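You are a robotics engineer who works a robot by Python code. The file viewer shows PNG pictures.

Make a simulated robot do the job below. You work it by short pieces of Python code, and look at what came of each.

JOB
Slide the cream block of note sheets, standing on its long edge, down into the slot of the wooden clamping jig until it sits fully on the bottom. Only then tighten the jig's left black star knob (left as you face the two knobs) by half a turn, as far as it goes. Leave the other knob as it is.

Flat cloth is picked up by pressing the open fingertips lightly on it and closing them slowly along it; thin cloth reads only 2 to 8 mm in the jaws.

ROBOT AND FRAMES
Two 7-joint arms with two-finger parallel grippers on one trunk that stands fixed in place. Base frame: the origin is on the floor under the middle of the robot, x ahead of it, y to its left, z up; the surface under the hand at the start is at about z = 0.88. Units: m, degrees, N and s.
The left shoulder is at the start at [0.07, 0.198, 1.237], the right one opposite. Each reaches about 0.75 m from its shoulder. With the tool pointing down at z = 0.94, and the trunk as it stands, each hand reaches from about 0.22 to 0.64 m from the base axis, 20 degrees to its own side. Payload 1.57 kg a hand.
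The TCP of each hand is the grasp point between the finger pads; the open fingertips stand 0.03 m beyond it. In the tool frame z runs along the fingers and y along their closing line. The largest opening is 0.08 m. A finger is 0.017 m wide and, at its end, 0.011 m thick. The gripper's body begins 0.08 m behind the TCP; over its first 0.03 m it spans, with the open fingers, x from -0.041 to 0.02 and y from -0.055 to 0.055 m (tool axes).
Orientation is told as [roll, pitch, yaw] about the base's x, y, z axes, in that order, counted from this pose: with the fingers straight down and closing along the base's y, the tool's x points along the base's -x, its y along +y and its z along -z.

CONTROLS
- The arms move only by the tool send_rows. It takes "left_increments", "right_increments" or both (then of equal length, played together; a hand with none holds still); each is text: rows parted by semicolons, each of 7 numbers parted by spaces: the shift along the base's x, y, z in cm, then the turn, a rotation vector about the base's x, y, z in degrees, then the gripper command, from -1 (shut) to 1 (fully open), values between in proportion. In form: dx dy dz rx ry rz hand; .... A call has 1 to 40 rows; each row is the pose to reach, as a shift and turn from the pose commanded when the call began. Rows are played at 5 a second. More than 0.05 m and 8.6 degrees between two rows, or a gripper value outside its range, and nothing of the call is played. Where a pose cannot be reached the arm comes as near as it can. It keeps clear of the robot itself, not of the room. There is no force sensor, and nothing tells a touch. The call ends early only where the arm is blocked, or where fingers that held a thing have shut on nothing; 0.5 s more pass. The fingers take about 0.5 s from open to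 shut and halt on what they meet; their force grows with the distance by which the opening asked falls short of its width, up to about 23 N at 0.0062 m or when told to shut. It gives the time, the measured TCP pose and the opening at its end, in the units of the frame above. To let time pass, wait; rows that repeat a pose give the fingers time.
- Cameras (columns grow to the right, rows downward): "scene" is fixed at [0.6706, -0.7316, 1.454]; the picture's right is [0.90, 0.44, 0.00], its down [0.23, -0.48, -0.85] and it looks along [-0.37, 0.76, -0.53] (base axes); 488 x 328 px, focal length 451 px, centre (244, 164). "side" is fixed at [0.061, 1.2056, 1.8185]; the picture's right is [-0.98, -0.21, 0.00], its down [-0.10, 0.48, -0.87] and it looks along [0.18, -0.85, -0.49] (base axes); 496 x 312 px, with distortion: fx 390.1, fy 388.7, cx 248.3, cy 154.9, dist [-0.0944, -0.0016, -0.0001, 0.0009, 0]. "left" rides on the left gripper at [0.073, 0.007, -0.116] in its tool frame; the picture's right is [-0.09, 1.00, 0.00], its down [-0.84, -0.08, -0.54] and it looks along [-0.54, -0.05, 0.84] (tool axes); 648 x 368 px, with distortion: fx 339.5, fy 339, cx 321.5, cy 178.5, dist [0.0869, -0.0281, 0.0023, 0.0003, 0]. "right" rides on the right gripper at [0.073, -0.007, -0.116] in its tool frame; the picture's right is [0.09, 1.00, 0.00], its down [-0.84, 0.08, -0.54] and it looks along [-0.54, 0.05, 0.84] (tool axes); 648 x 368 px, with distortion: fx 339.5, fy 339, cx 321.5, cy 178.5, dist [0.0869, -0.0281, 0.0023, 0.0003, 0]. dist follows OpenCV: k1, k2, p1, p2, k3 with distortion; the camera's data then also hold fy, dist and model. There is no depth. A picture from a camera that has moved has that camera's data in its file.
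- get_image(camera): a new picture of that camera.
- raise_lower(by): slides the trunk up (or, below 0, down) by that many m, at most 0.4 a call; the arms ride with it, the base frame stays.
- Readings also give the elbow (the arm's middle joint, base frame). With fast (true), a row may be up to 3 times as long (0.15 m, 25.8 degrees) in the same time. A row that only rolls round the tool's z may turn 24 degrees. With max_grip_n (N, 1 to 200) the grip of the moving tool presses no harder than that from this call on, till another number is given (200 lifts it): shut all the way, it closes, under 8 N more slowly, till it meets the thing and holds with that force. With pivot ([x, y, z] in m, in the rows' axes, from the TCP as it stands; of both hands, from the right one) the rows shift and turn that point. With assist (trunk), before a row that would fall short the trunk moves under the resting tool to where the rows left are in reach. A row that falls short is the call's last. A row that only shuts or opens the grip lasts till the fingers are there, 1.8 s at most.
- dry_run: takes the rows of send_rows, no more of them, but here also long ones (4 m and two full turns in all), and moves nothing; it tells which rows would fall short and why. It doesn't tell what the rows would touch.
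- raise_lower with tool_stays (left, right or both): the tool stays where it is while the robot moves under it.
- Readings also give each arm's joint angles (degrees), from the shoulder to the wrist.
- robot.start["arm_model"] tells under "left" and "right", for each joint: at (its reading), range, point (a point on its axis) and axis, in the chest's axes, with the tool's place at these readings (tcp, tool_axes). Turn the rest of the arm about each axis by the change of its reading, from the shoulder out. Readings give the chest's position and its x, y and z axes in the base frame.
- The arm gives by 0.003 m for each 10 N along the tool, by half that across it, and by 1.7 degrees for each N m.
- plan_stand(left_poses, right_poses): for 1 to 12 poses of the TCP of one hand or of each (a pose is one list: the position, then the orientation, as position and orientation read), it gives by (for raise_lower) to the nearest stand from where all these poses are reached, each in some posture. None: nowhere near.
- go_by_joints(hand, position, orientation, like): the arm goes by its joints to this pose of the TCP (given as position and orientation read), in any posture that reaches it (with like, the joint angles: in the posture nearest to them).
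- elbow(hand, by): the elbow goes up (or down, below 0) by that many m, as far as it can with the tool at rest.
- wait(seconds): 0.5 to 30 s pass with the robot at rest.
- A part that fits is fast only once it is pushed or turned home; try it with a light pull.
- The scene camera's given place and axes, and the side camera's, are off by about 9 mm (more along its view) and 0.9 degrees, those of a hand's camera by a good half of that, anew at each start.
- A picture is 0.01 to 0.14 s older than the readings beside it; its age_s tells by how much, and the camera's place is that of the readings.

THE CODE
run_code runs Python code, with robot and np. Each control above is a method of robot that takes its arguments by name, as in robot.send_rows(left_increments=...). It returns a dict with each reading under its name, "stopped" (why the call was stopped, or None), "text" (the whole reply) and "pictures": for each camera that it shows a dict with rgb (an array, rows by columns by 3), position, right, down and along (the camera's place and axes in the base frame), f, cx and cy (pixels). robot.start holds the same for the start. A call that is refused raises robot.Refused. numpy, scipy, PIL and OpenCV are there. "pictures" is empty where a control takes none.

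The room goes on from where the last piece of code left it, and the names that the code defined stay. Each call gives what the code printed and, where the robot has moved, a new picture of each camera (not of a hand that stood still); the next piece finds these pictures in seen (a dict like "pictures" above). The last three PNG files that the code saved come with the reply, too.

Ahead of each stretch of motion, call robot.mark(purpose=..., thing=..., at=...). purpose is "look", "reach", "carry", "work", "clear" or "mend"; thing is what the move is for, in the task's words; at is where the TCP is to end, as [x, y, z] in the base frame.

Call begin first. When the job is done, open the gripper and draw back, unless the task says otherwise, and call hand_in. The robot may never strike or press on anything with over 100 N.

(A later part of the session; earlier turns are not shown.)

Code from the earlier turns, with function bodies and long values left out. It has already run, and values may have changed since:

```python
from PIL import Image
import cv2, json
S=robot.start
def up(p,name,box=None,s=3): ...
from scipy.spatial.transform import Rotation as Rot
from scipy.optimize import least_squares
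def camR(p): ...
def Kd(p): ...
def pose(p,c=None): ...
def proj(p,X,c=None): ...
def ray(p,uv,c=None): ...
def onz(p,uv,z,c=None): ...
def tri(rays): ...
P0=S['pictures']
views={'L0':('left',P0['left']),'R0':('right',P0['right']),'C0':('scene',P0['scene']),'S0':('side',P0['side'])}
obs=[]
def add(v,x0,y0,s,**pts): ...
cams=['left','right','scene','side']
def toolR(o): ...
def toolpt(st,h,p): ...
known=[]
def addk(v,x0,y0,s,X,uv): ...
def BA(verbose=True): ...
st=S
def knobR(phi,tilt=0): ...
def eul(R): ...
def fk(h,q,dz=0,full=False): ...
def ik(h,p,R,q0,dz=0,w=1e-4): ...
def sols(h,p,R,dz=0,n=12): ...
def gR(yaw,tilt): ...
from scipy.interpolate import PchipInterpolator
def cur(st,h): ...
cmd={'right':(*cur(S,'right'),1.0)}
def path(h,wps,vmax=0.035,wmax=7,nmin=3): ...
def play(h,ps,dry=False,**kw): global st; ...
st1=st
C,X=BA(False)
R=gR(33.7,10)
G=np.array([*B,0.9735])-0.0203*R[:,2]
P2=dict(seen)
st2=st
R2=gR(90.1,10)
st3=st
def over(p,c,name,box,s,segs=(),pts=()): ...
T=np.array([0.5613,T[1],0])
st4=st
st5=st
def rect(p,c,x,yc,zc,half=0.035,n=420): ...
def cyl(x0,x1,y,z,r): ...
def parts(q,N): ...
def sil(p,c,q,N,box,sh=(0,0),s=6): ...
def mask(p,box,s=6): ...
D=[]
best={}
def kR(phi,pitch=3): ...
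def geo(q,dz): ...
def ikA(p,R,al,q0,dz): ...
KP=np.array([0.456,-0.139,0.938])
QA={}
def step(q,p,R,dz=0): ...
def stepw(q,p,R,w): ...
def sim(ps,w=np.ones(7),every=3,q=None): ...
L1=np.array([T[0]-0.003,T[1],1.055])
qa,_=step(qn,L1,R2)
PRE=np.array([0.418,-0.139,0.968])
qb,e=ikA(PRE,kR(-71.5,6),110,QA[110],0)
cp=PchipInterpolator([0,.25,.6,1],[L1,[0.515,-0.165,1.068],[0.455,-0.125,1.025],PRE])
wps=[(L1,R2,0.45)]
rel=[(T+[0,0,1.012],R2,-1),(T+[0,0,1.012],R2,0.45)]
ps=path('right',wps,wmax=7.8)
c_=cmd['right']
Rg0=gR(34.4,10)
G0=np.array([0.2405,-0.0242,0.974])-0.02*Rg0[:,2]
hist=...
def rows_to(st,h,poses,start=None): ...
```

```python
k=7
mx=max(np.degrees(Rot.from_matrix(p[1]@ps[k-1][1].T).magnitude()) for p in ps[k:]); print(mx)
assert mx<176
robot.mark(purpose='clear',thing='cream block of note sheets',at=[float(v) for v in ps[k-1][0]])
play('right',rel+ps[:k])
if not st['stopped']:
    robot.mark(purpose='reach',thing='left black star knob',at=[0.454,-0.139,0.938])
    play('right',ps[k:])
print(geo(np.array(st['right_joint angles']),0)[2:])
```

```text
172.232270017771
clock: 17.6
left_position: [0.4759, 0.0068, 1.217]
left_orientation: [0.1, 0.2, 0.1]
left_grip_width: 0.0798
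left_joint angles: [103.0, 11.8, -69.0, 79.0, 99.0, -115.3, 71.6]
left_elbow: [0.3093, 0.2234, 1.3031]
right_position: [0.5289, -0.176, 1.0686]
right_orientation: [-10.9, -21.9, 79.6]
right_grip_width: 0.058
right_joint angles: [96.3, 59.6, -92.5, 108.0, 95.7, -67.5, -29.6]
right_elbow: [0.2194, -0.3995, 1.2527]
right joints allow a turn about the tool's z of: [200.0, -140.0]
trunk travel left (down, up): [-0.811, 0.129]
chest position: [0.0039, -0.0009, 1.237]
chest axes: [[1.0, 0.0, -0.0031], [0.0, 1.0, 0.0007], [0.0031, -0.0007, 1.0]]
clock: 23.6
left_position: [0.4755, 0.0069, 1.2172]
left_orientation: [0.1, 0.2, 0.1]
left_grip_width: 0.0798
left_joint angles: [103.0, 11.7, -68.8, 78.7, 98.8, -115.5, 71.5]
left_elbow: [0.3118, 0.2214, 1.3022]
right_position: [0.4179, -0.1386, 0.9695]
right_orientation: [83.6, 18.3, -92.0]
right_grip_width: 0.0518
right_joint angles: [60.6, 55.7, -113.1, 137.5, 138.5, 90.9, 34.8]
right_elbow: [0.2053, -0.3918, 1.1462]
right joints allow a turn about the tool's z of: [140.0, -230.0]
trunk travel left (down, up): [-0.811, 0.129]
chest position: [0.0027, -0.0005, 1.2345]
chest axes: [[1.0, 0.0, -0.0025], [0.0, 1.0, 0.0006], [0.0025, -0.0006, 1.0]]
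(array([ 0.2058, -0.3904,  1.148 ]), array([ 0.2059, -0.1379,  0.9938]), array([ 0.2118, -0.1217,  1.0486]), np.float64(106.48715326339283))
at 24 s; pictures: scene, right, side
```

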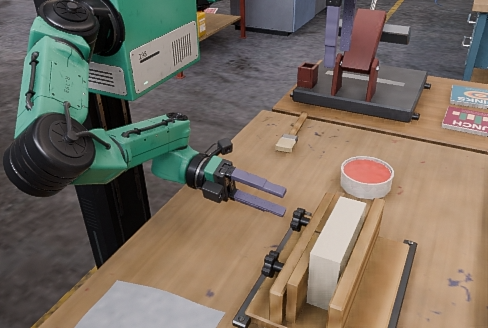

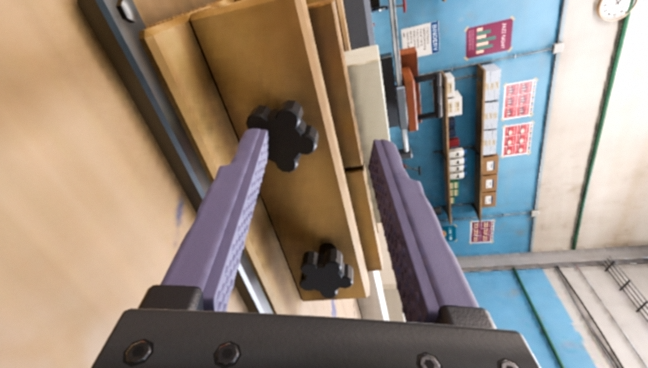

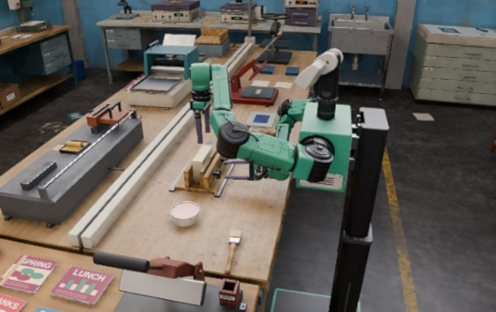

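```python
P6=dict(seen); st6=st
q5=best[5][1]
over(P6['right'],C['right'],'a.png',(230,80,340,190),9,pts=[(v,'lime') for V in parts(q5,5)[:5] for v in V[:24]])
Image.fromarray(rect(P6['right'],C['right'],0.468,-0.14,0.94,n=700)).save('b.png')
over(P6['right'],C['right'],'c.png',(100,0,400,320),4,pts=[(X[k],'red') for k in ['sFL','gf','gb','fRf','uR','uL','pRf','pLf','baFL']])
```

```text
at 24 s; pictures: a.png, b.png, c.png
```

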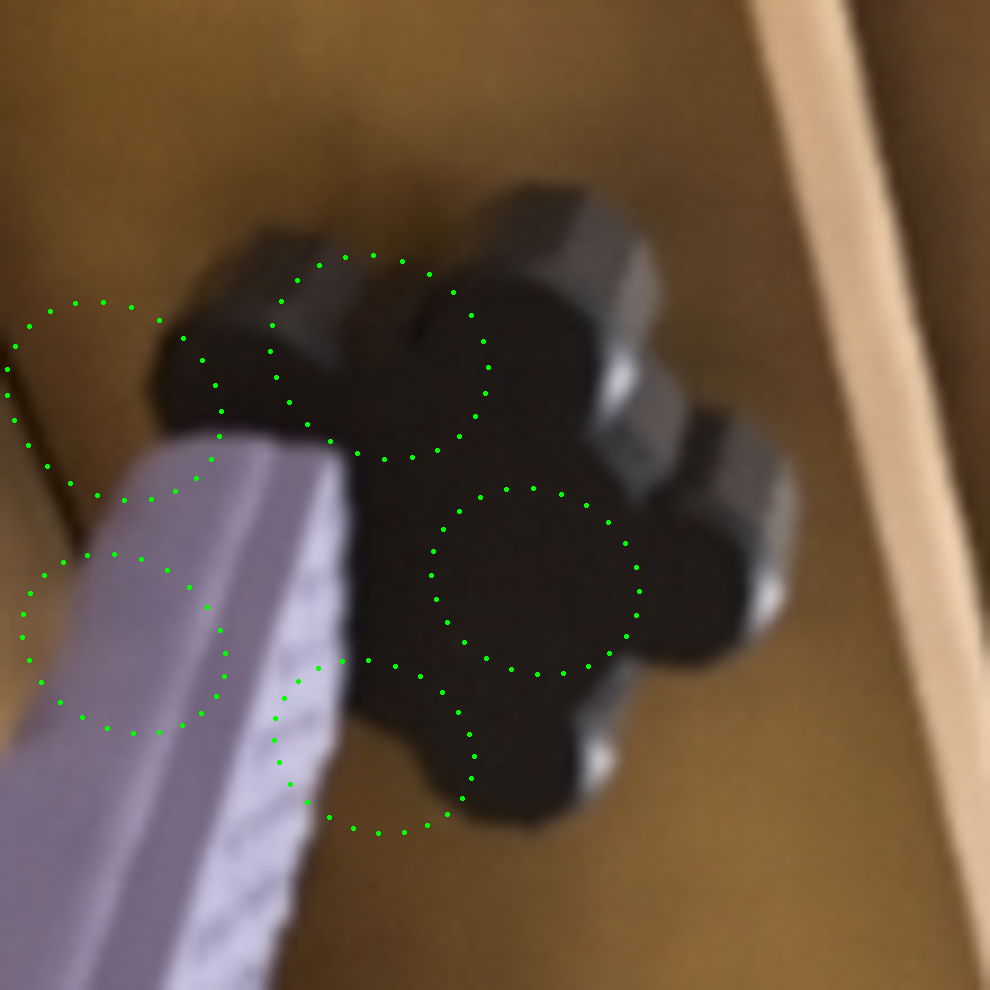

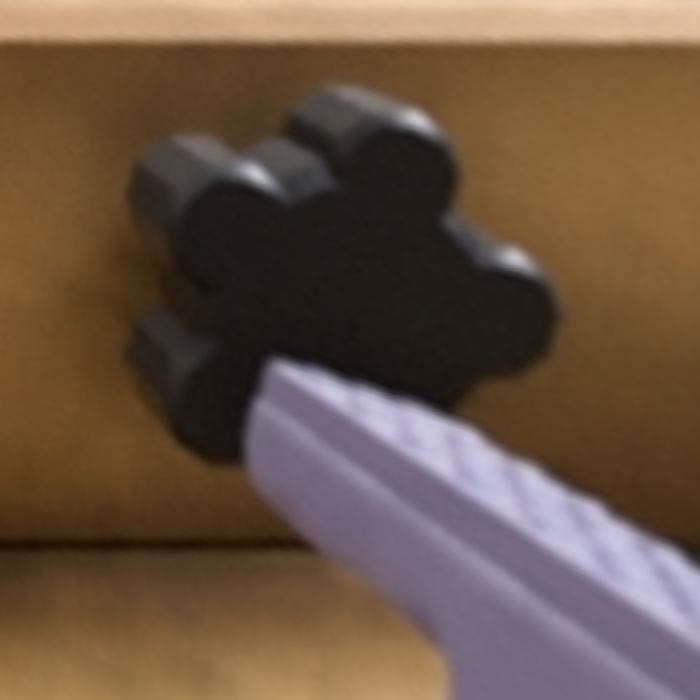

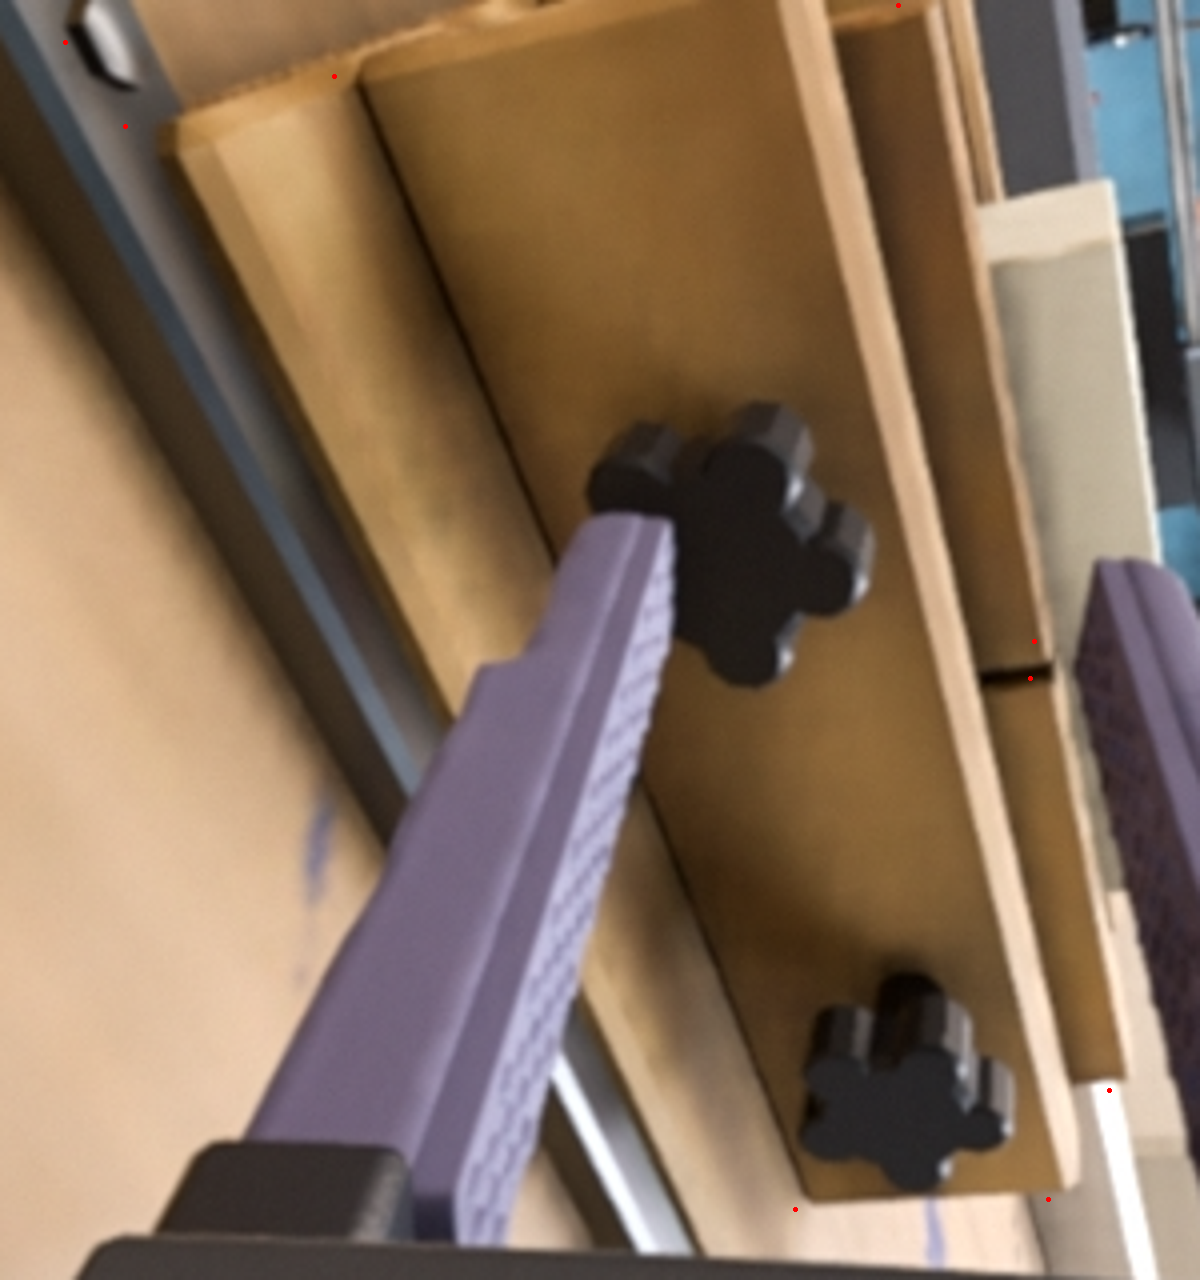

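```python
views['R6']=('right',P6['right']); views['C6']=('scene',P6['scene']); views['R2']=('right',P2['right'])
add('R6',100,0,4,sFL=(105,45),gf=(1052,672),pRf=(1125,1078),fRf=(1075,1183),uR=(808,1200),uL=(358,80))
add('R2',0,0,1,sFL=(114.5,292.5))
def unrect(p,c,x,px): return proj(p,[x,-0.14+0.035-px[0]*1e-4,0.94+0.035-px[1]*1e-4],c)[0]
lob6=[unrect(P6['right'],C['right'],0.468,a) for a in [(238,233),(397,175),(498,317),(231,403)]]
C,X=BA(False)
for c in cams: print(c,C[c][:3]*1000,np.degrees(C[c][3:]))
for k in ['k_pm','knL','knR','gf','sFL','pRf','fRf','uR','uL','baFL']: print(k,X[k],[(v,np.round(proj(views[v][1],X[k],C[views[v][0]])[0]-uv,1).tolist()) for v,kk,uv in obs if kk==k])
print([(v,np.round(proj(views[v][1],Xk,C[views[v][0]])[0]-uv,1).tolist()) for v,Xk,uv in known])
def onx(p,uv,x,c):
    t,v=ray(p,uv,c); return t+v*(x-t[0])/v[0]
def starfit(pts):
    z=np.array([p[1]+1j*p[2] for p in pts]); A=np.c_[np.ones(4),np.exp(2j*np.pi/5*np.array([0,1,2,4]))]
    s=np.linalg.lstsq(A,z,rcond=None)[0]; return np.array([s[0].real,s[0].imag,abs(s[1]),np.degrees(np.angle(s[1]))])
for x in (0.465,0.468,0.471): print(x,starfit([onx(P6['right'],uv,x,C['right']) for uv in lob6]))
f=starfit([onx(P6['right'],uv,0.467,C['right']) for uv in lob6])
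qk=np.array([0.467,0.012,f[0],f[1],f[2],0.006,0.014,np.radians(f[3])])
row=[]
for i,(cn,p,box,m,im) in enumerate(D):
    e=sil(p,C[cn],qk,5,box); im=im.astype(np.uint8).copy()
    cs,_=cv2.findContours((e>.5).astype(np.uint8),cv2.RETR_LIST,cv2.CHAIN_APPROX_NONE); cv2.drawContours(im,cs,-1,(0,255,0),1); row.append(cv2.resize(im,(400,400)))
Image.fromarray(np.hstack(row)).save('a.png')
over(P6['scene'],C['scene'],'b.png',(140,110,330,250),7,pts=[(toolpt(st,'right',[a*.0085,b*.0259,.03]),'red') for a in(-1,1) for b in(-1,1)])
```

```text
left [-1.6192 -0.6736 15.0617] [-0.5538 -0.575   0.5542]
right [  0.6767  -3.1428 -11.7303] [-0.2132  0.2301 -0.0192]
scene [-0.7899  0.5223  3.3874] [-0.6974 -0.8268  0.3729]
side [ 0.879   1.5416 -3.4301] [0.3725 0.1989 0.3316]
k_pm [0.3128 0.0009 0.9846] [('S0', [-0.1, -0.3]), ('R1', [0.1, -0.0]), ('C1', [0.1, 0.1])]
knL [ 0.474  -0.1409  0.9429] [('L0', [-0.0, -0.0]), ('R0', [-0.3, -0.1]), ('C0', [0.5, -0.6]), ('S0', [0.4, 0.5])]
knR [ 0.4742 -0.2604  0.9415] [('L0', [-0.2, -0.1]), ('R0', [0.2, -0.2]), ('C0', [0.7, 0.2])]
gf [ 0.5231 -0.2009  0.9806] [('L0', [-0.3, -0.0]), ('C0', [0.4, -0.4]), ('R6', [-0.3, 0.0])]
sFL [ 0.4617 -0.0615  0.894 ] [('L0', [1.8, 0.1]), ('R0', [0.6, -0.4]), ('S0', [-0.1, 0.0]), ('R6', [-0.5, 0.6]), ('R2', [-1.3, 0.8])]
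pRf [ 0.5236 -0.3184  0.9791] [('L0', [0.0, -0.4]), ('R0', [-0.0, 0.5]), ('C0', [0.1, -0.0]), ('R6', [-0.1, 0.2])]
fRf [ 0.5032 -0.3295  0.9637] [('L0', [-0.5, 0.4]), ('R0', [0.2, 0.4]), ('C0', [0.2, -0.9]), ('R6', [-1.4, 0.4])]
uR [ 0.5022 -0.3275  0.9007] [('L0', [0.1, 0.1]), ('R0', [-0.4, -1.3]), ('R6', [0.3, -0.6])]
uL [ 0.502  -0.0732  0.9018] [('L0', [1.3, -0.5]), ('R0', [-0.1, 0.2]), ('R6', [0.2, 0.3])]
baFL [ 0.4627 -0.0721  0.8964] [('L0', [0.0, -0.1]), ('R0', [-0.0, 0.1])]
[('L0', [0.7, -1.6]), ('R0', [4.2, -0.5]), ('L0', [1.6, -0.1]), ('R0', [3.9, -0.6]), ('L0', [-1.6, -0.3]), ('R0', [-0.8, -1.3]), ('L0', [-1.5, 1.6]), ('R0', [-1.0, -1.8]), ('C0', [-0.7, -0.7]), ('C0', [-0.9, 0.4]), ('S0', [-0.0, 0.9]), ('C1', [-0.3, 0.6]), ('C1', [-0.2, -0.4])]
0.465 [-0.1392  0.9428  0.0147 36.1464]
0.468 [-0.1407  0.9417  0.015  36.1464]
0.471 [-0.1421  0.9406  0.0153 36.1464]
at 24 s; pictures: a.png, b.png
```

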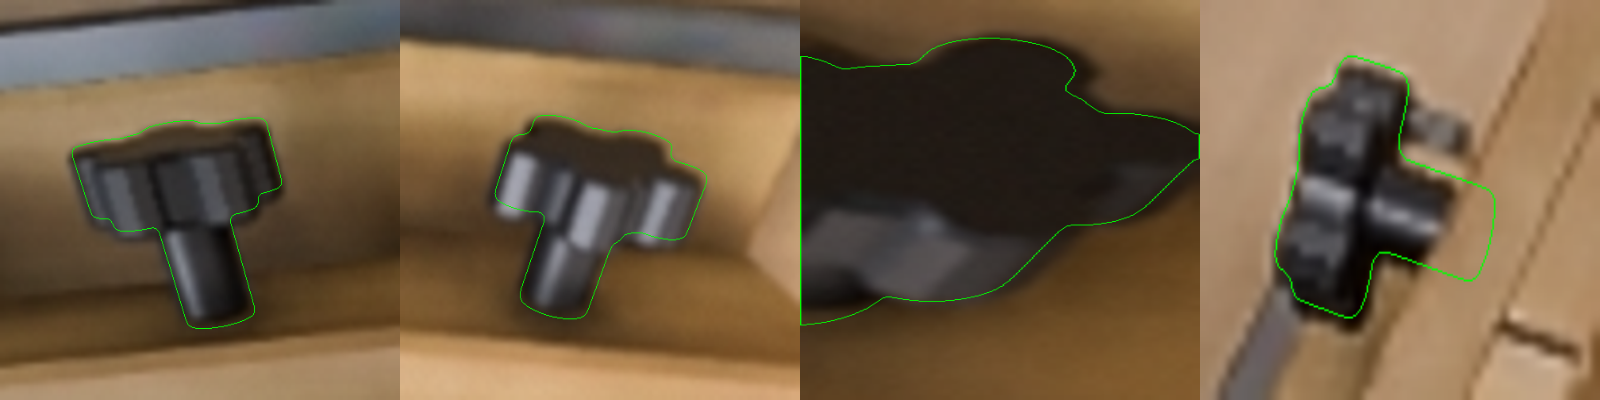

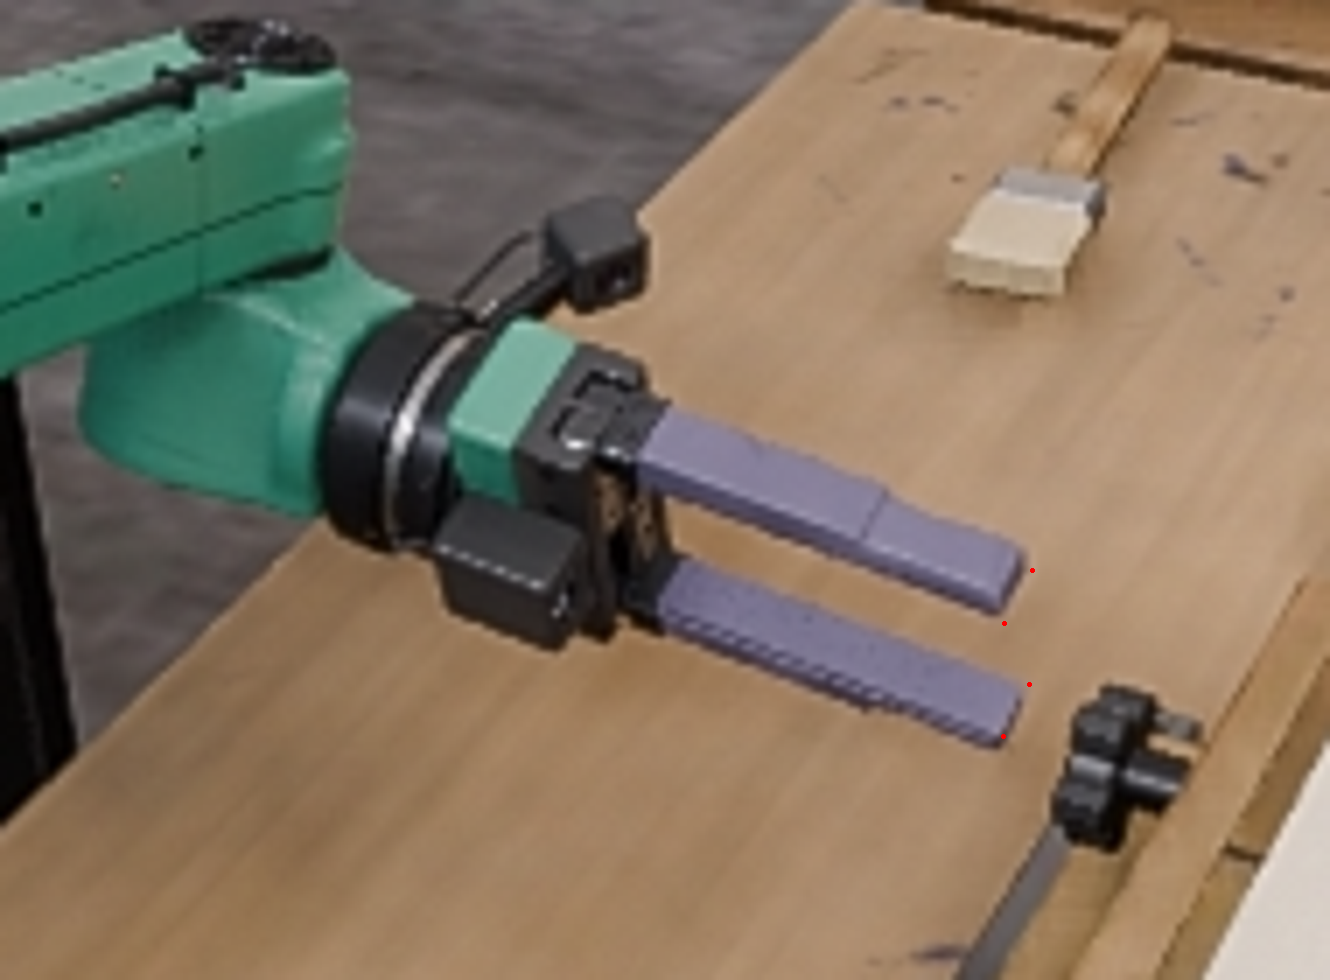

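```python
KP=np.array([0.454,-0.140,0.943])
q=np.array(st['right_joint angles'],float)
for al in (100,90,80,70,60,50,40):
    q,e=ikA(PRE,kR(-71.5,6),al,q,0); g=geo(q,0)
    q2=q.copy()
    for s in np.linspace(0,1,6): q2,_=step(q2,PRE+(KP-PRE)*s,kR(-71.5,6-4.5*s))
    print(al,np.round(q),round(e,3),g[2],'->',np.round(q2),round(geo(q2,0)[5]),geo(q2,0)[2])
```

```text
100 [ 39.  60. -92. 137. 133.  82.  28.] 0.0 [ 0.1629 -0.4009  1.1204] -> [ 39.  54. -92. 124. 127.  79.  35.] 106 [ 0.1755 -0.3835  1.1033]
90 [  2.  57. -55. 138. 126.  67.  19.] 0.0 [ 0.0925 -0.3955  1.0825] -> [  5.  50. -56. 125. 119.  62.  25.] 96 [ 0.1019 -0.3752  1.061 ]
80 [-21.  44. -31. 138. 123.  51.   9.] 0.0 [ 0.0248 -0.3631  1.0524] -> [-15.  38. -34. 126. 113.  46.  17.] 88 [ 0.0393 -0.3391  1.0308]
70 [-32.  30. -19. 138. 123.  37.  -1.] 0.0 [-0.0238 -0.317   1.0361] -> [-25.  24. -21. 126. 110.  31.   9.] 80 [-0.0045 -0.2892  1.0146]
60 [-37.  19. -13. 138. 127.  27. -11.] 0.0 [-0.0507 -0.2761  1.0305] -> [-30.   9. -12. 126. 112.  16.  -2.] 69 [-0.0314 -0.2335  1.0096]
50 [-39.  12.  -9. 137. 134.  19. -21.] 0.0 [-0.0638 -0.2469  1.0297] -> [-32.   1.  -6. 125. 123.   7. -17.] 55 [-0.0394 -0.2022  1.0106]
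40 [-40.   7.  -6. 136. 142.  14. -31.] 0.0 [-0.07   -0.2275  1.0301] -> [-32.  -1.  -3. 123. 135.   3. -29.] 42 [-0.0402 -0.1938  1.011 ]
at 24 s; pictures: none, as the robot has not moved
```

```python
robot.mark(purpose='reach',thing='left black star knob',at=[0.454,-0.140,0.943])
st=robot.elbow(hand='right',by=-0.116); print(st['text'])
print(geo(np.array(st['right_joint angles']),0)[2:])
A=np.array([0.430,-0.1402,0.9432])
pa=path('right',[(A,kR(-71.8,1.5),0.27)],vmax=0.015)
r=play('right',pa+[(KP,kR(f,1.5),.27) for f in np.arange(-71.8,118,12)],dry=True)
if not st['stopped'] and np.linalg.norm(np.array(st['right_position'])-PRE)<0.005 and 'every row' in r['text']:
    play('right',pa)
    print(geo(np.array(st['right_joint angles']),0)[2:])
```

```text
clock: 26.1
left_position: [0.4752, 0.0089, 1.2175]
left_orientation: [0.1, 0.2, 0.1]
left_grip_width: 0.0798
left_joint angles: [102.9, 11.6, -68.9, 78.6, 98.7, -115.5, 71.4]
left_elbow: [0.3134, 0.2238, 1.3018]
right_position: [0.4156, -0.1389, 0.9699]
right_orientation: [83.6, 18.2, -92.0]
right_grip_width: 0.0518
right_joint angles: [-32.4, 30.4, -19.2, 139.1, 123.4, 37.3, -2.2]
right_elbow: [-0.0276, -0.3168, 1.0351]
trunk travel left (down, up): [-0.811, 0.129]
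chest position: [0.0015, -0.0004, 1.2359]
chest axes: [[1.0, 0.0, -0.0014], [0.0, 1.0, -0.0001], [0.0014, 0.0001, 1.0]]
(array([-0.0257, -0.317 ,  1.037 ]), array([ 0.2068, -0.138 ,  0.993 ]), array([ 0.2126, -0.1582,  1.0465]), np.float64(69.29721719631111))
20 every row is in reach
clock: 27.9
left_position: [0.4759, 0.0091, 1.2168]
left_orientation: [0.1, 0.2, 0.1]
left_grip_width: 0.0798
left_joint angles: [102.9, 11.7, -68.9, 78.7, 98.7, -115.4, 71.4]
left_elbow: [0.3123, 0.2256, 1.3038]
right_position: [0.4277, -0.141, 0.9453]
right_orientation: [88.0, 18.1, -90.5]
right_grip_width: 0.0518
right_joint angles: [-31.4, 23.8, -20.9, 130.3, 105.2, 30.9, 10.6]
right_elbow: [-0.0287, -0.2924, 1.026]
right joints allow a turn about the tool's z of: [230.0, -190.0]
trunk travel left (down, up): [-0.811, 0.129]
chest position: [0.0019, -0.001, 1.2356]
chest axes: [[1.0, 0.0, -0.0019], [0.0, 1.0, 0.0005], [0.0019, -0.0005, 1.0]]
(array([-0.029 , -0.2902,  1.0248]), array([ 0.2171, -0.1399,  0.952 ]), array([ 0.2189, -0.1474,  1.0089]), np.float64(82.41332174535941))
at 28 s; pictures: scene, right, side
```

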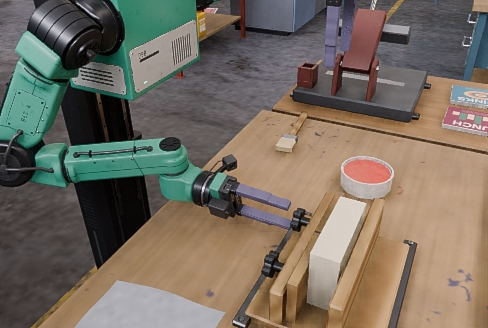

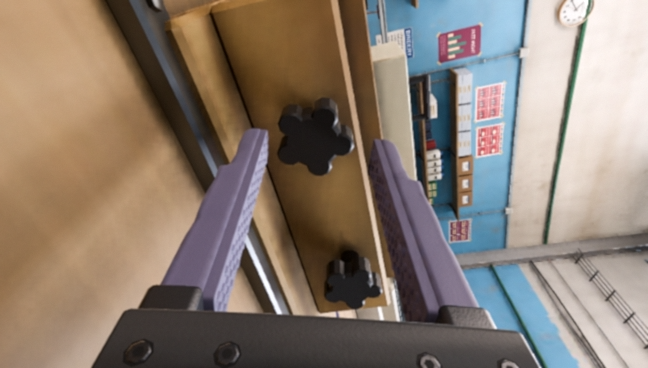

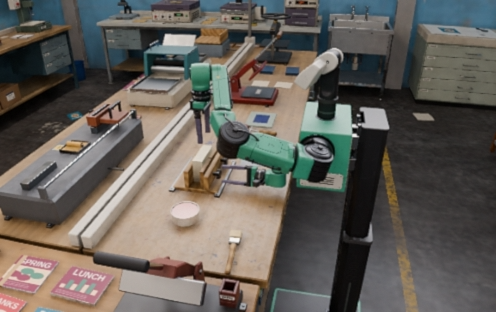

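```python
P7=dict(seen); st7=st
P7['left']=robot.get_image(camera='left')['pictures']['left']
Cold=np.r_[np.array([0.5197,-2.7775,-7.7207])/1000,np.radians([0.1931,0.5331,0.0971])]
Image.fromarray((np.clip((rect(P7['right'],Cold,0.468,-0.14,0.94,n=700)/255.)**0.6,0,1)*255).astype(np.uint8)).save('a.png')
tp=[toolpt(st,'right',[a*.0085,b*.0259,.03]) for a in(-1,1) for b in(-1,1)]
over(P7['right'],Cold,'b.png',(230,80,420,200),6,pts=[(v,'red') for v in tp])
over(P7['left'],C['left'],'c.png',(110,0,260,100),8,pts=[(v,'red') for v in tp]+[(v,'lime') for V in parts(qk,5)[:5] for v in V[:24:2]])
```

```text
at 28 s; pictures: a.png, b.png, c.png
```

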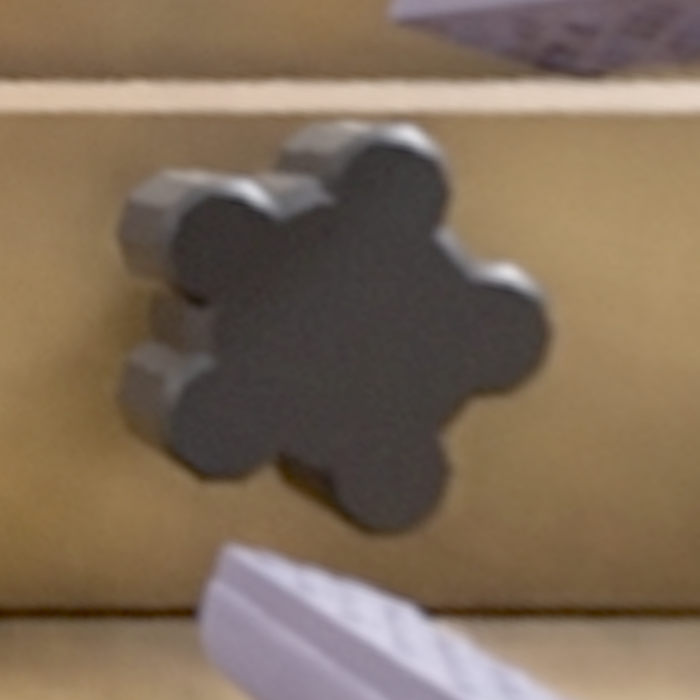

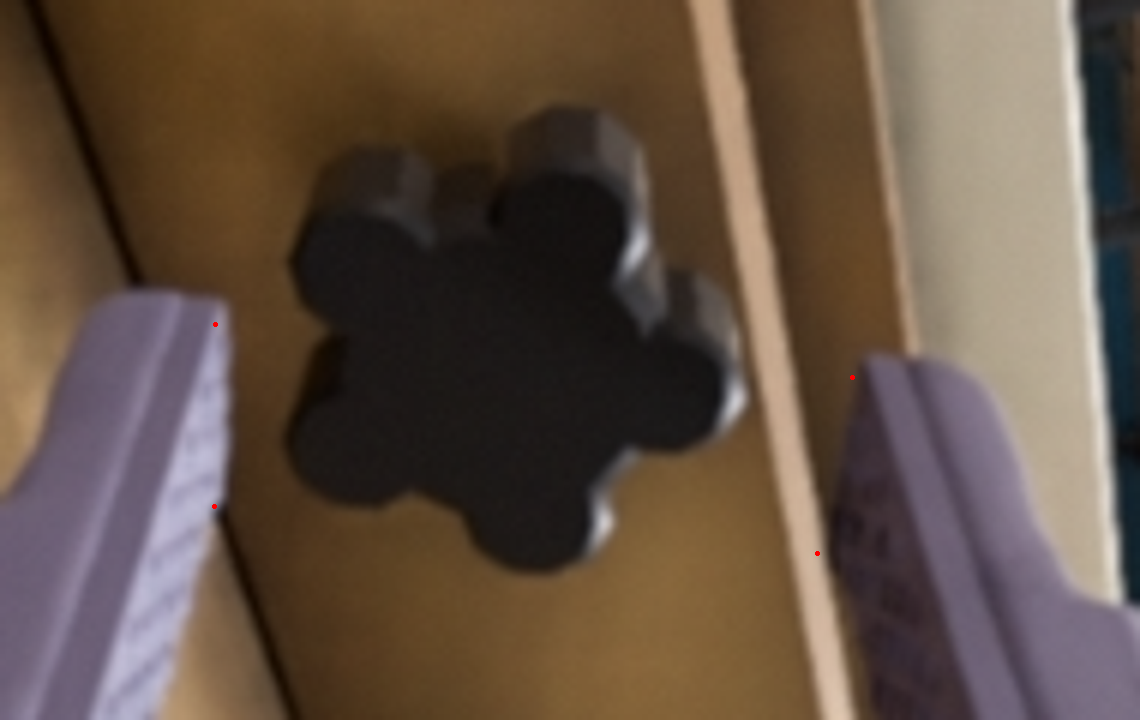

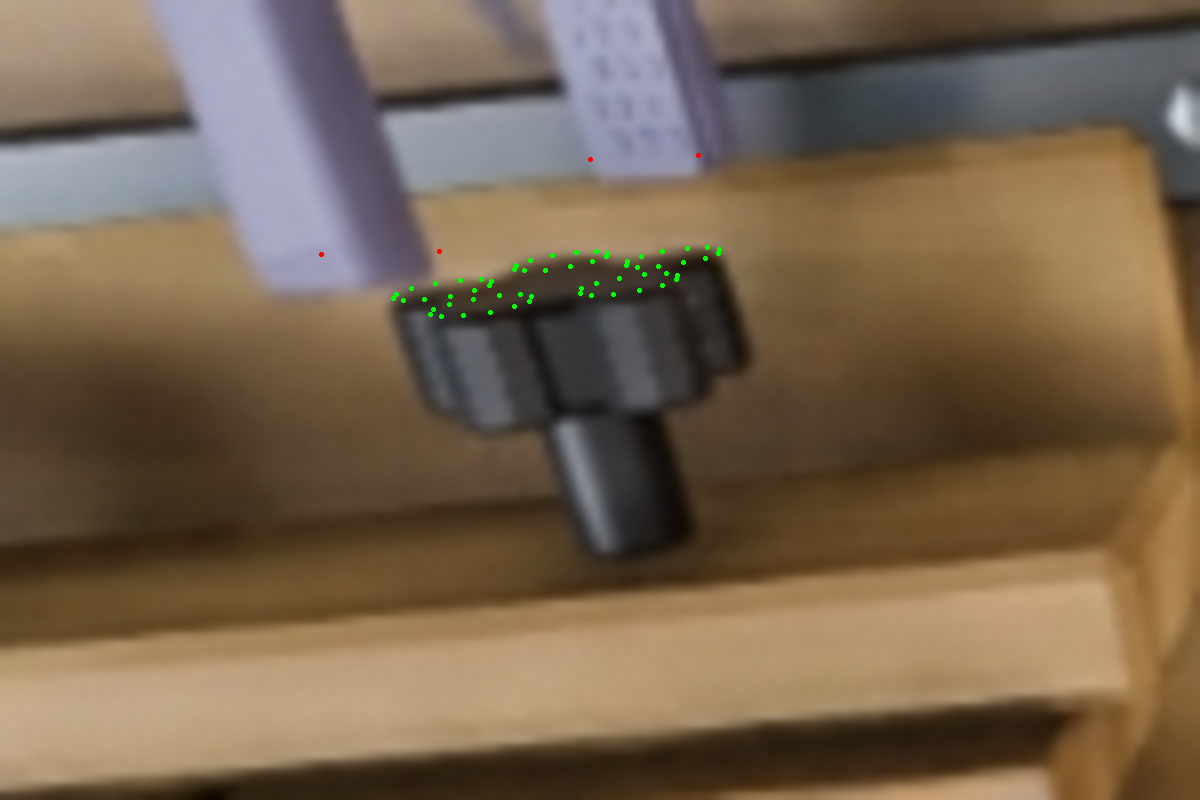

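```python
ps_,Rs_=cur(S,'right'); Rc_,tc_=pose(P0['right'],Cold); Rt_=Rs_.T@Rc_
TC=dict(P0['right']); TC.update(position=Rs_.T@(tc_-ps_),right=Rt_[:,0],down=Rt_[:,1],along=Rt_[:,2])
print((proj(TC,[[a*.0085,b*.0259,.03] for a in(-1,1) for b in(-1,1)])-[230,80])*6)
lob7=[unrect(P7['right'],Cold,0.468,a) for a in [(230,247),(390,188),(491,333),(388,474),(226,420)]]
pc,Rc=cur(st,'right')
for zt in (0.035,0.037,0.039):
    L=np.array([onz(TC,uv,zt) for uv in lob7]); c=L.mean(0)
    print(zt,c,np.linalg.norm(L-c,axis=1),np.degrees(np.arctan2((L-c)[:,1],(L-c)[:,0])).round(1),'world rel',Rc@c)
def trect(rgb,zt,half=0.04,n=640):
    g=np.linspace(half,-half,n); Y,Xx=np.meshgrid(-g,g)
    uv=proj(TC,np.c_[Xx.ravel(),Y.ravel(),np.full(n*n,zt)]).reshape(n,n,2).astype(np.float32)-0.5
    return (np.clip((cv2.remap(rgb.astype(np.uint8),uv[...,0],uv[...,1],cv2.INTER_CUBIC)/255.)**.6,0,1)*255).astype(np.uint8)
```

```text
[[226.1422 483.6766]
 [825.2696 530.8708]
 [228.164  301.5204]
 [860.3926 354.7022]]
0.035 [ 0.0012 -0.0033  0.035 ] [0.0139 0.0148 0.0143 0.0144 0.0146] [  18.6   90.2  162.2 -124.2  -54.1] world rel [ 0.0349  0.0023 -0.004 ]
0.037 [ 0.0002 -0.0033  0.037 ] [0.0141 0.015  0.0145 0.0145 0.0147] [  18.6   90.2  162.2 -124.2  -54.1] world rel [ 0.0369  0.0013 -0.0043]
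0.039 [-0.0008 -0.0032  0.039 ] [0.0143 0.0152 0.0147 0.0147 0.0149] [  18.6   90.2  162.2 -124.2  -54.1] world rel [ 0.0389  0.0003 -0.0046]
at 28 s; pictures: none, as the robot has not moved
```

```python
p0,Rk,_=cmd['right']
d=Rk@np.array([0.0002,-0.0019,0.0]); KG=p0+d+Rk[:,2]*0.024
pa=path('right',[(p0+d+Rk[:,2]*0.008,Rk,0.27),(KG,Rk,0.27)],vmax=0.012)+[(KG,Rk,-1)]
play('right',pa);
```

```text
clock: 30.6
left_position: [0.4759, 0.0091, 1.2169]
left_orientation: [0.1, 0.2, 0.1]
left_grip_width: 0.0798
left_joint angles: [102.9, 11.7, -68.9, 78.8, 98.7, -115.4, 71.5]
left_elbow: [0.3123, 0.2256, 1.3038]
right_position: [0.4521, -0.1402, 0.9429]
right_orientation: [88.5, 18.1, -90.8]
right_grip_width: 0.0397
right_joint angles: [-26.0, 22.4, -20.8, 126.1, 108.3, 30.0, 8.8]
right_elbow: [-0.0089, -0.2855, 1.0133]
right joints allow a turn about the tool's z of: [230.0, -200.0]
trunk travel left (down, up): [-0.811, 0.129]
chest position: [0.002, -0.0009, 1.2356]
chest axes: [[1.0, 0.0, -0.002], [0.0, 1.0, 0.0004], [0.002, -0.0004, 1.0]]
at 31 s; pictures: scene, right, side
```

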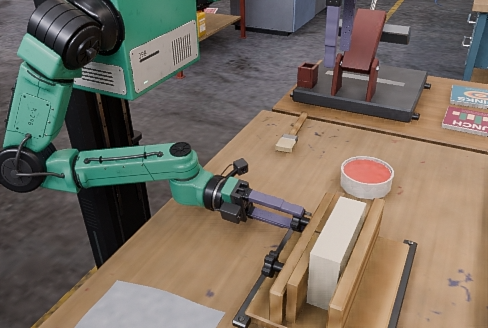

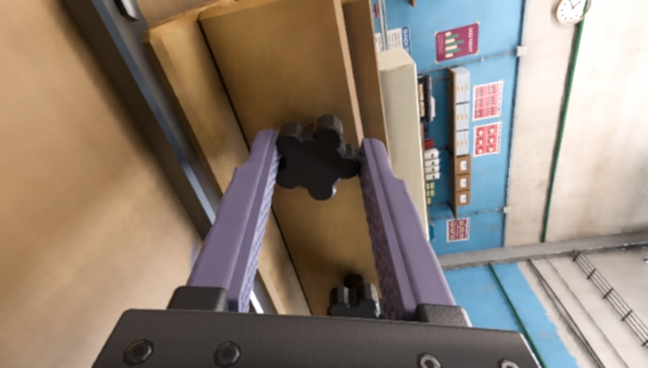

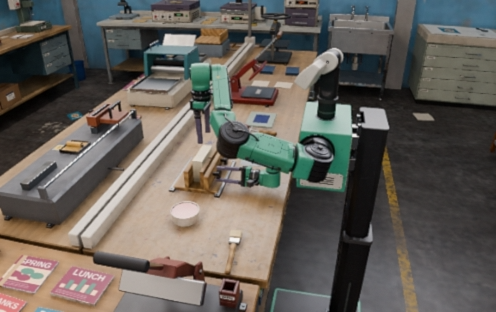

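```python
P8=dict(seen); st8=st
P8['left']=robot.get_image(camera='left')['pictures']['left']
kt=np.array([0,-0.0014,0.019]); KC=KG+Rk@kt
def turn(a,adv=0.0015):
    Rr=kR(-71.8+a,1.5); return (KC+[adv*min(a,180)/180,0,0]-Rr@kt,Rr,-1)
robot.mark(purpose='work',thing='left black star knob',at=[float(v) for v in turn(180)[0]])
play('right',[turn(a) for a in (3,8,15,23,30)])
pr=robot.get_image(camera='right')['pictures']['right']
Image.fromarray(np.hstack([trect(P8['right']['rgb'],0.013),trect(pr['rgb'],0.013)])).save('a.png')
```

```text
clock: 32.1
left_position: [0.475, 0.0076, 1.2171]
left_orientation: [0.1, 0.2, 0.1]
left_grip_width: 0.0798
left_joint angles: [102.8, 11.7, -68.9, 78.7, 98.7, -115.4, 71.4]
left_elbow: [0.3123, 0.2256, 1.3038]
right_position: [0.4526, -0.1414, 0.9417]
right_orientation: [87.8, 48.2, -91.5]
right_grip_width: 0.0397
right_joint angles: [-28.6, 16.5, -16.4, 126.1, 108.7, 23.3, 35.0]
right_elbow: [-0.0235, -0.2632, 1.0125]
right joints allow a turn about the tool's z of: [200.0, -230.0]
trunk travel left (down, up): [-0.811, 0.129]
chest position: [0.0013, -0.0016, 1.2369]
chest axes: [[1.0, -0.0001, -0.0017], [0.0001, 1.0, 0.0011], [0.0017, -0.0011, 1.0]]
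at 32 s; pictures: scene, right, side, a.png
```

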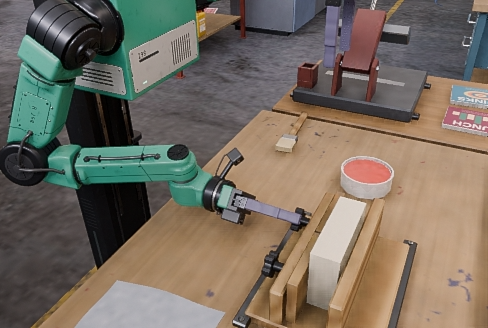

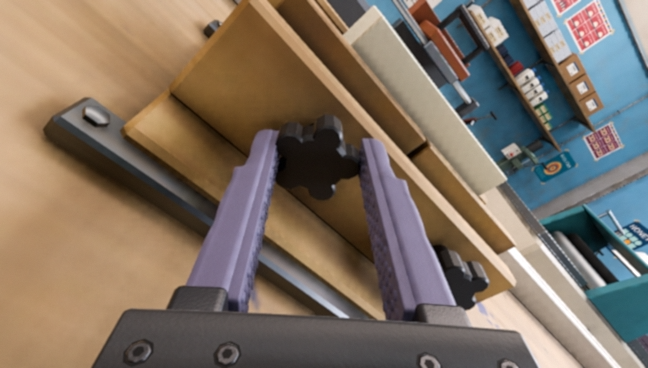

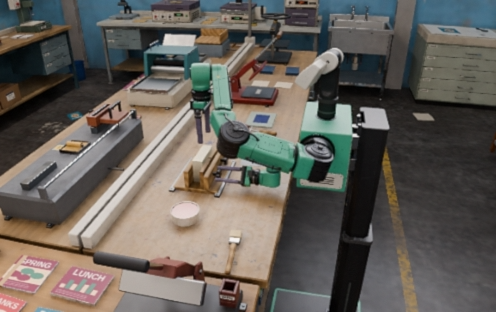

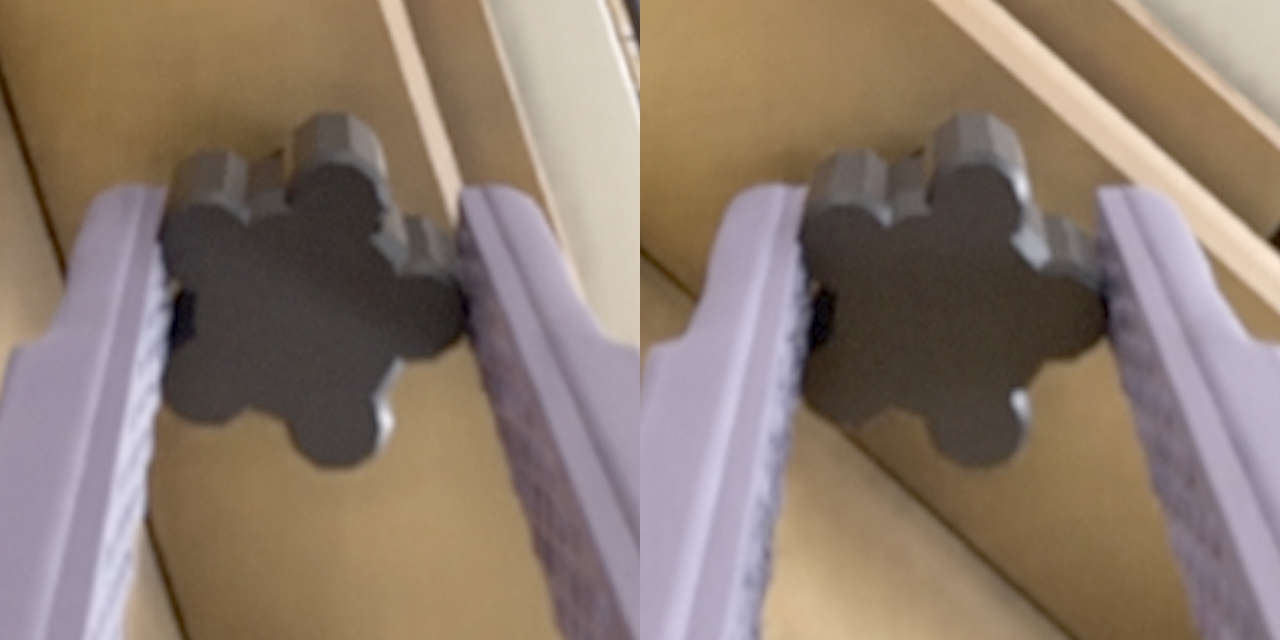

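```python
angs=[34,40]+list(np.arange(48,169,8))+[174,179,182,184]
pa=[turn(a) for a in angs]
r=play('right',pa,dry=True)
if 'every row' in r['text']:
    play('right',pa)
    pr=robot.get_image(camera='right')['pictures']['right']
    Image.fromarray(np.hstack([trect(P8['right']['rgb'],0.013),trect(pr['rgb'],0.013)])).save('a.png')
    print(Rot.from_matrix(cur(st,'right')[1]@cur(st8,'right')[1].T).as_rotvec(degrees=True), geo(np.array(st['right_joint angles']),0)[2:])
```

```text
22 every row is in reach
clock: 36.8
left_position: [0.4756, 0.0081, 1.2166]
left_orientation: [0.1, 0.2, 0.1]
left_grip_width: 0.0798
left_joint angles: [102.8, 11.7, -68.9, 78.7, 98.7, -115.4, 71.4]
left_elbow: [0.3123, 0.2256, 1.3038]
right_position: [0.4529, -0.1388, 0.9395]
right_orientation: [-89.0, -20.7, 89.4]
right_grip_width: 0.04
right_joint angles: [-32.4, -2.9, 0.1, 117.9, 158.4, -3.9, 130.0]
right_elbow: [-0.0397, -0.1851, 1.0125]
right joints allow a turn about the tool's z of: [40.0, -360.0]
trunk travel left (down, up): [-0.811, 0.129]
chest position: [0.0027, -0.0001, 1.238]
chest axes: [[1.0, 0.0, -0.0018], [0.0, 1.0, 0.0004], [0.0018, -0.0004, 1.0]]
[-177.3648    0.8811    3.6583] (array([-0.0402, -0.1859,  1.0113]), array([ 0.2417, -0.1375,  0.9424]), array([ 0.2418, -0.1918,  0.9612]), np.float64(19.05459140365189))
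at 37 s; pictures: scene, right, side, a.png
```

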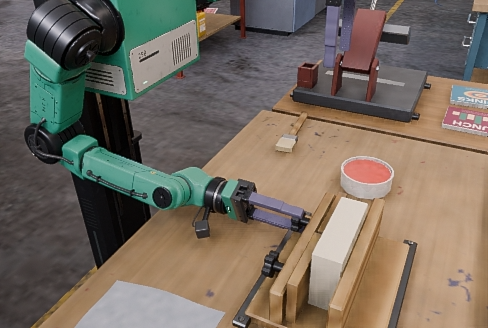

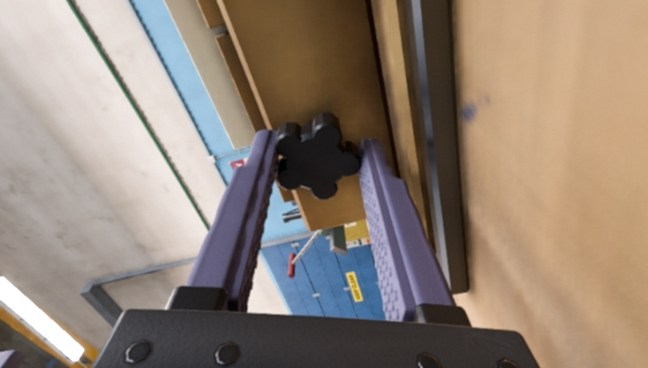

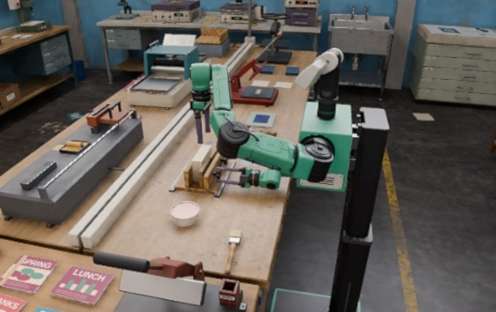

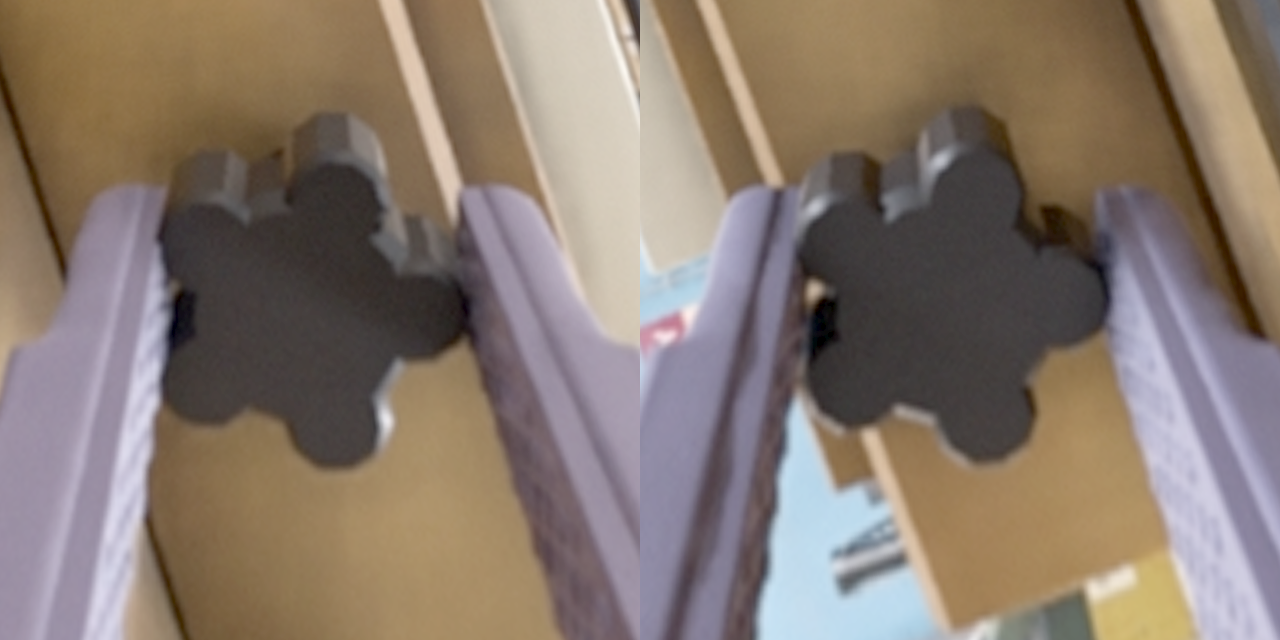

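```python
P9=dict(seen); st9=st
P9['left']=robot.get_image(camera='left')['pictures']['left']
def gam(a): return (np.clip((a/255.)**0.6,0,1)*255).astype(np.uint8)
a=gam(rect(P7['right'],Cold,0.468,-0.14,0.94,n=700)); b=gam(rect(P9['right'],Cold,0.469,-0.14,0.94,n=700))
Image.fromarray(np.hstack([a,b])).save('a.png')
Image.fromarray(np.vstack([cv2.resize(P['left']['rgb'][10:190,0:300].astype(np.uint8),None,fx=4,fy=4,interpolation=cv2.INTER_CUBIC) for P in (P8,P9)])).save('b.png')
Image.fromarray(np.hstack([cv2.resize(P['scene']['rgb'][185:328,255:395].astype(np.uint8),None,fx=6,fy=6,interpolation=cv2.INTER_CUBIC) for P in (P8,P9)])).save('c.png')
```

```text
at 37 s; pictures: a.png, b.png, c.png
```

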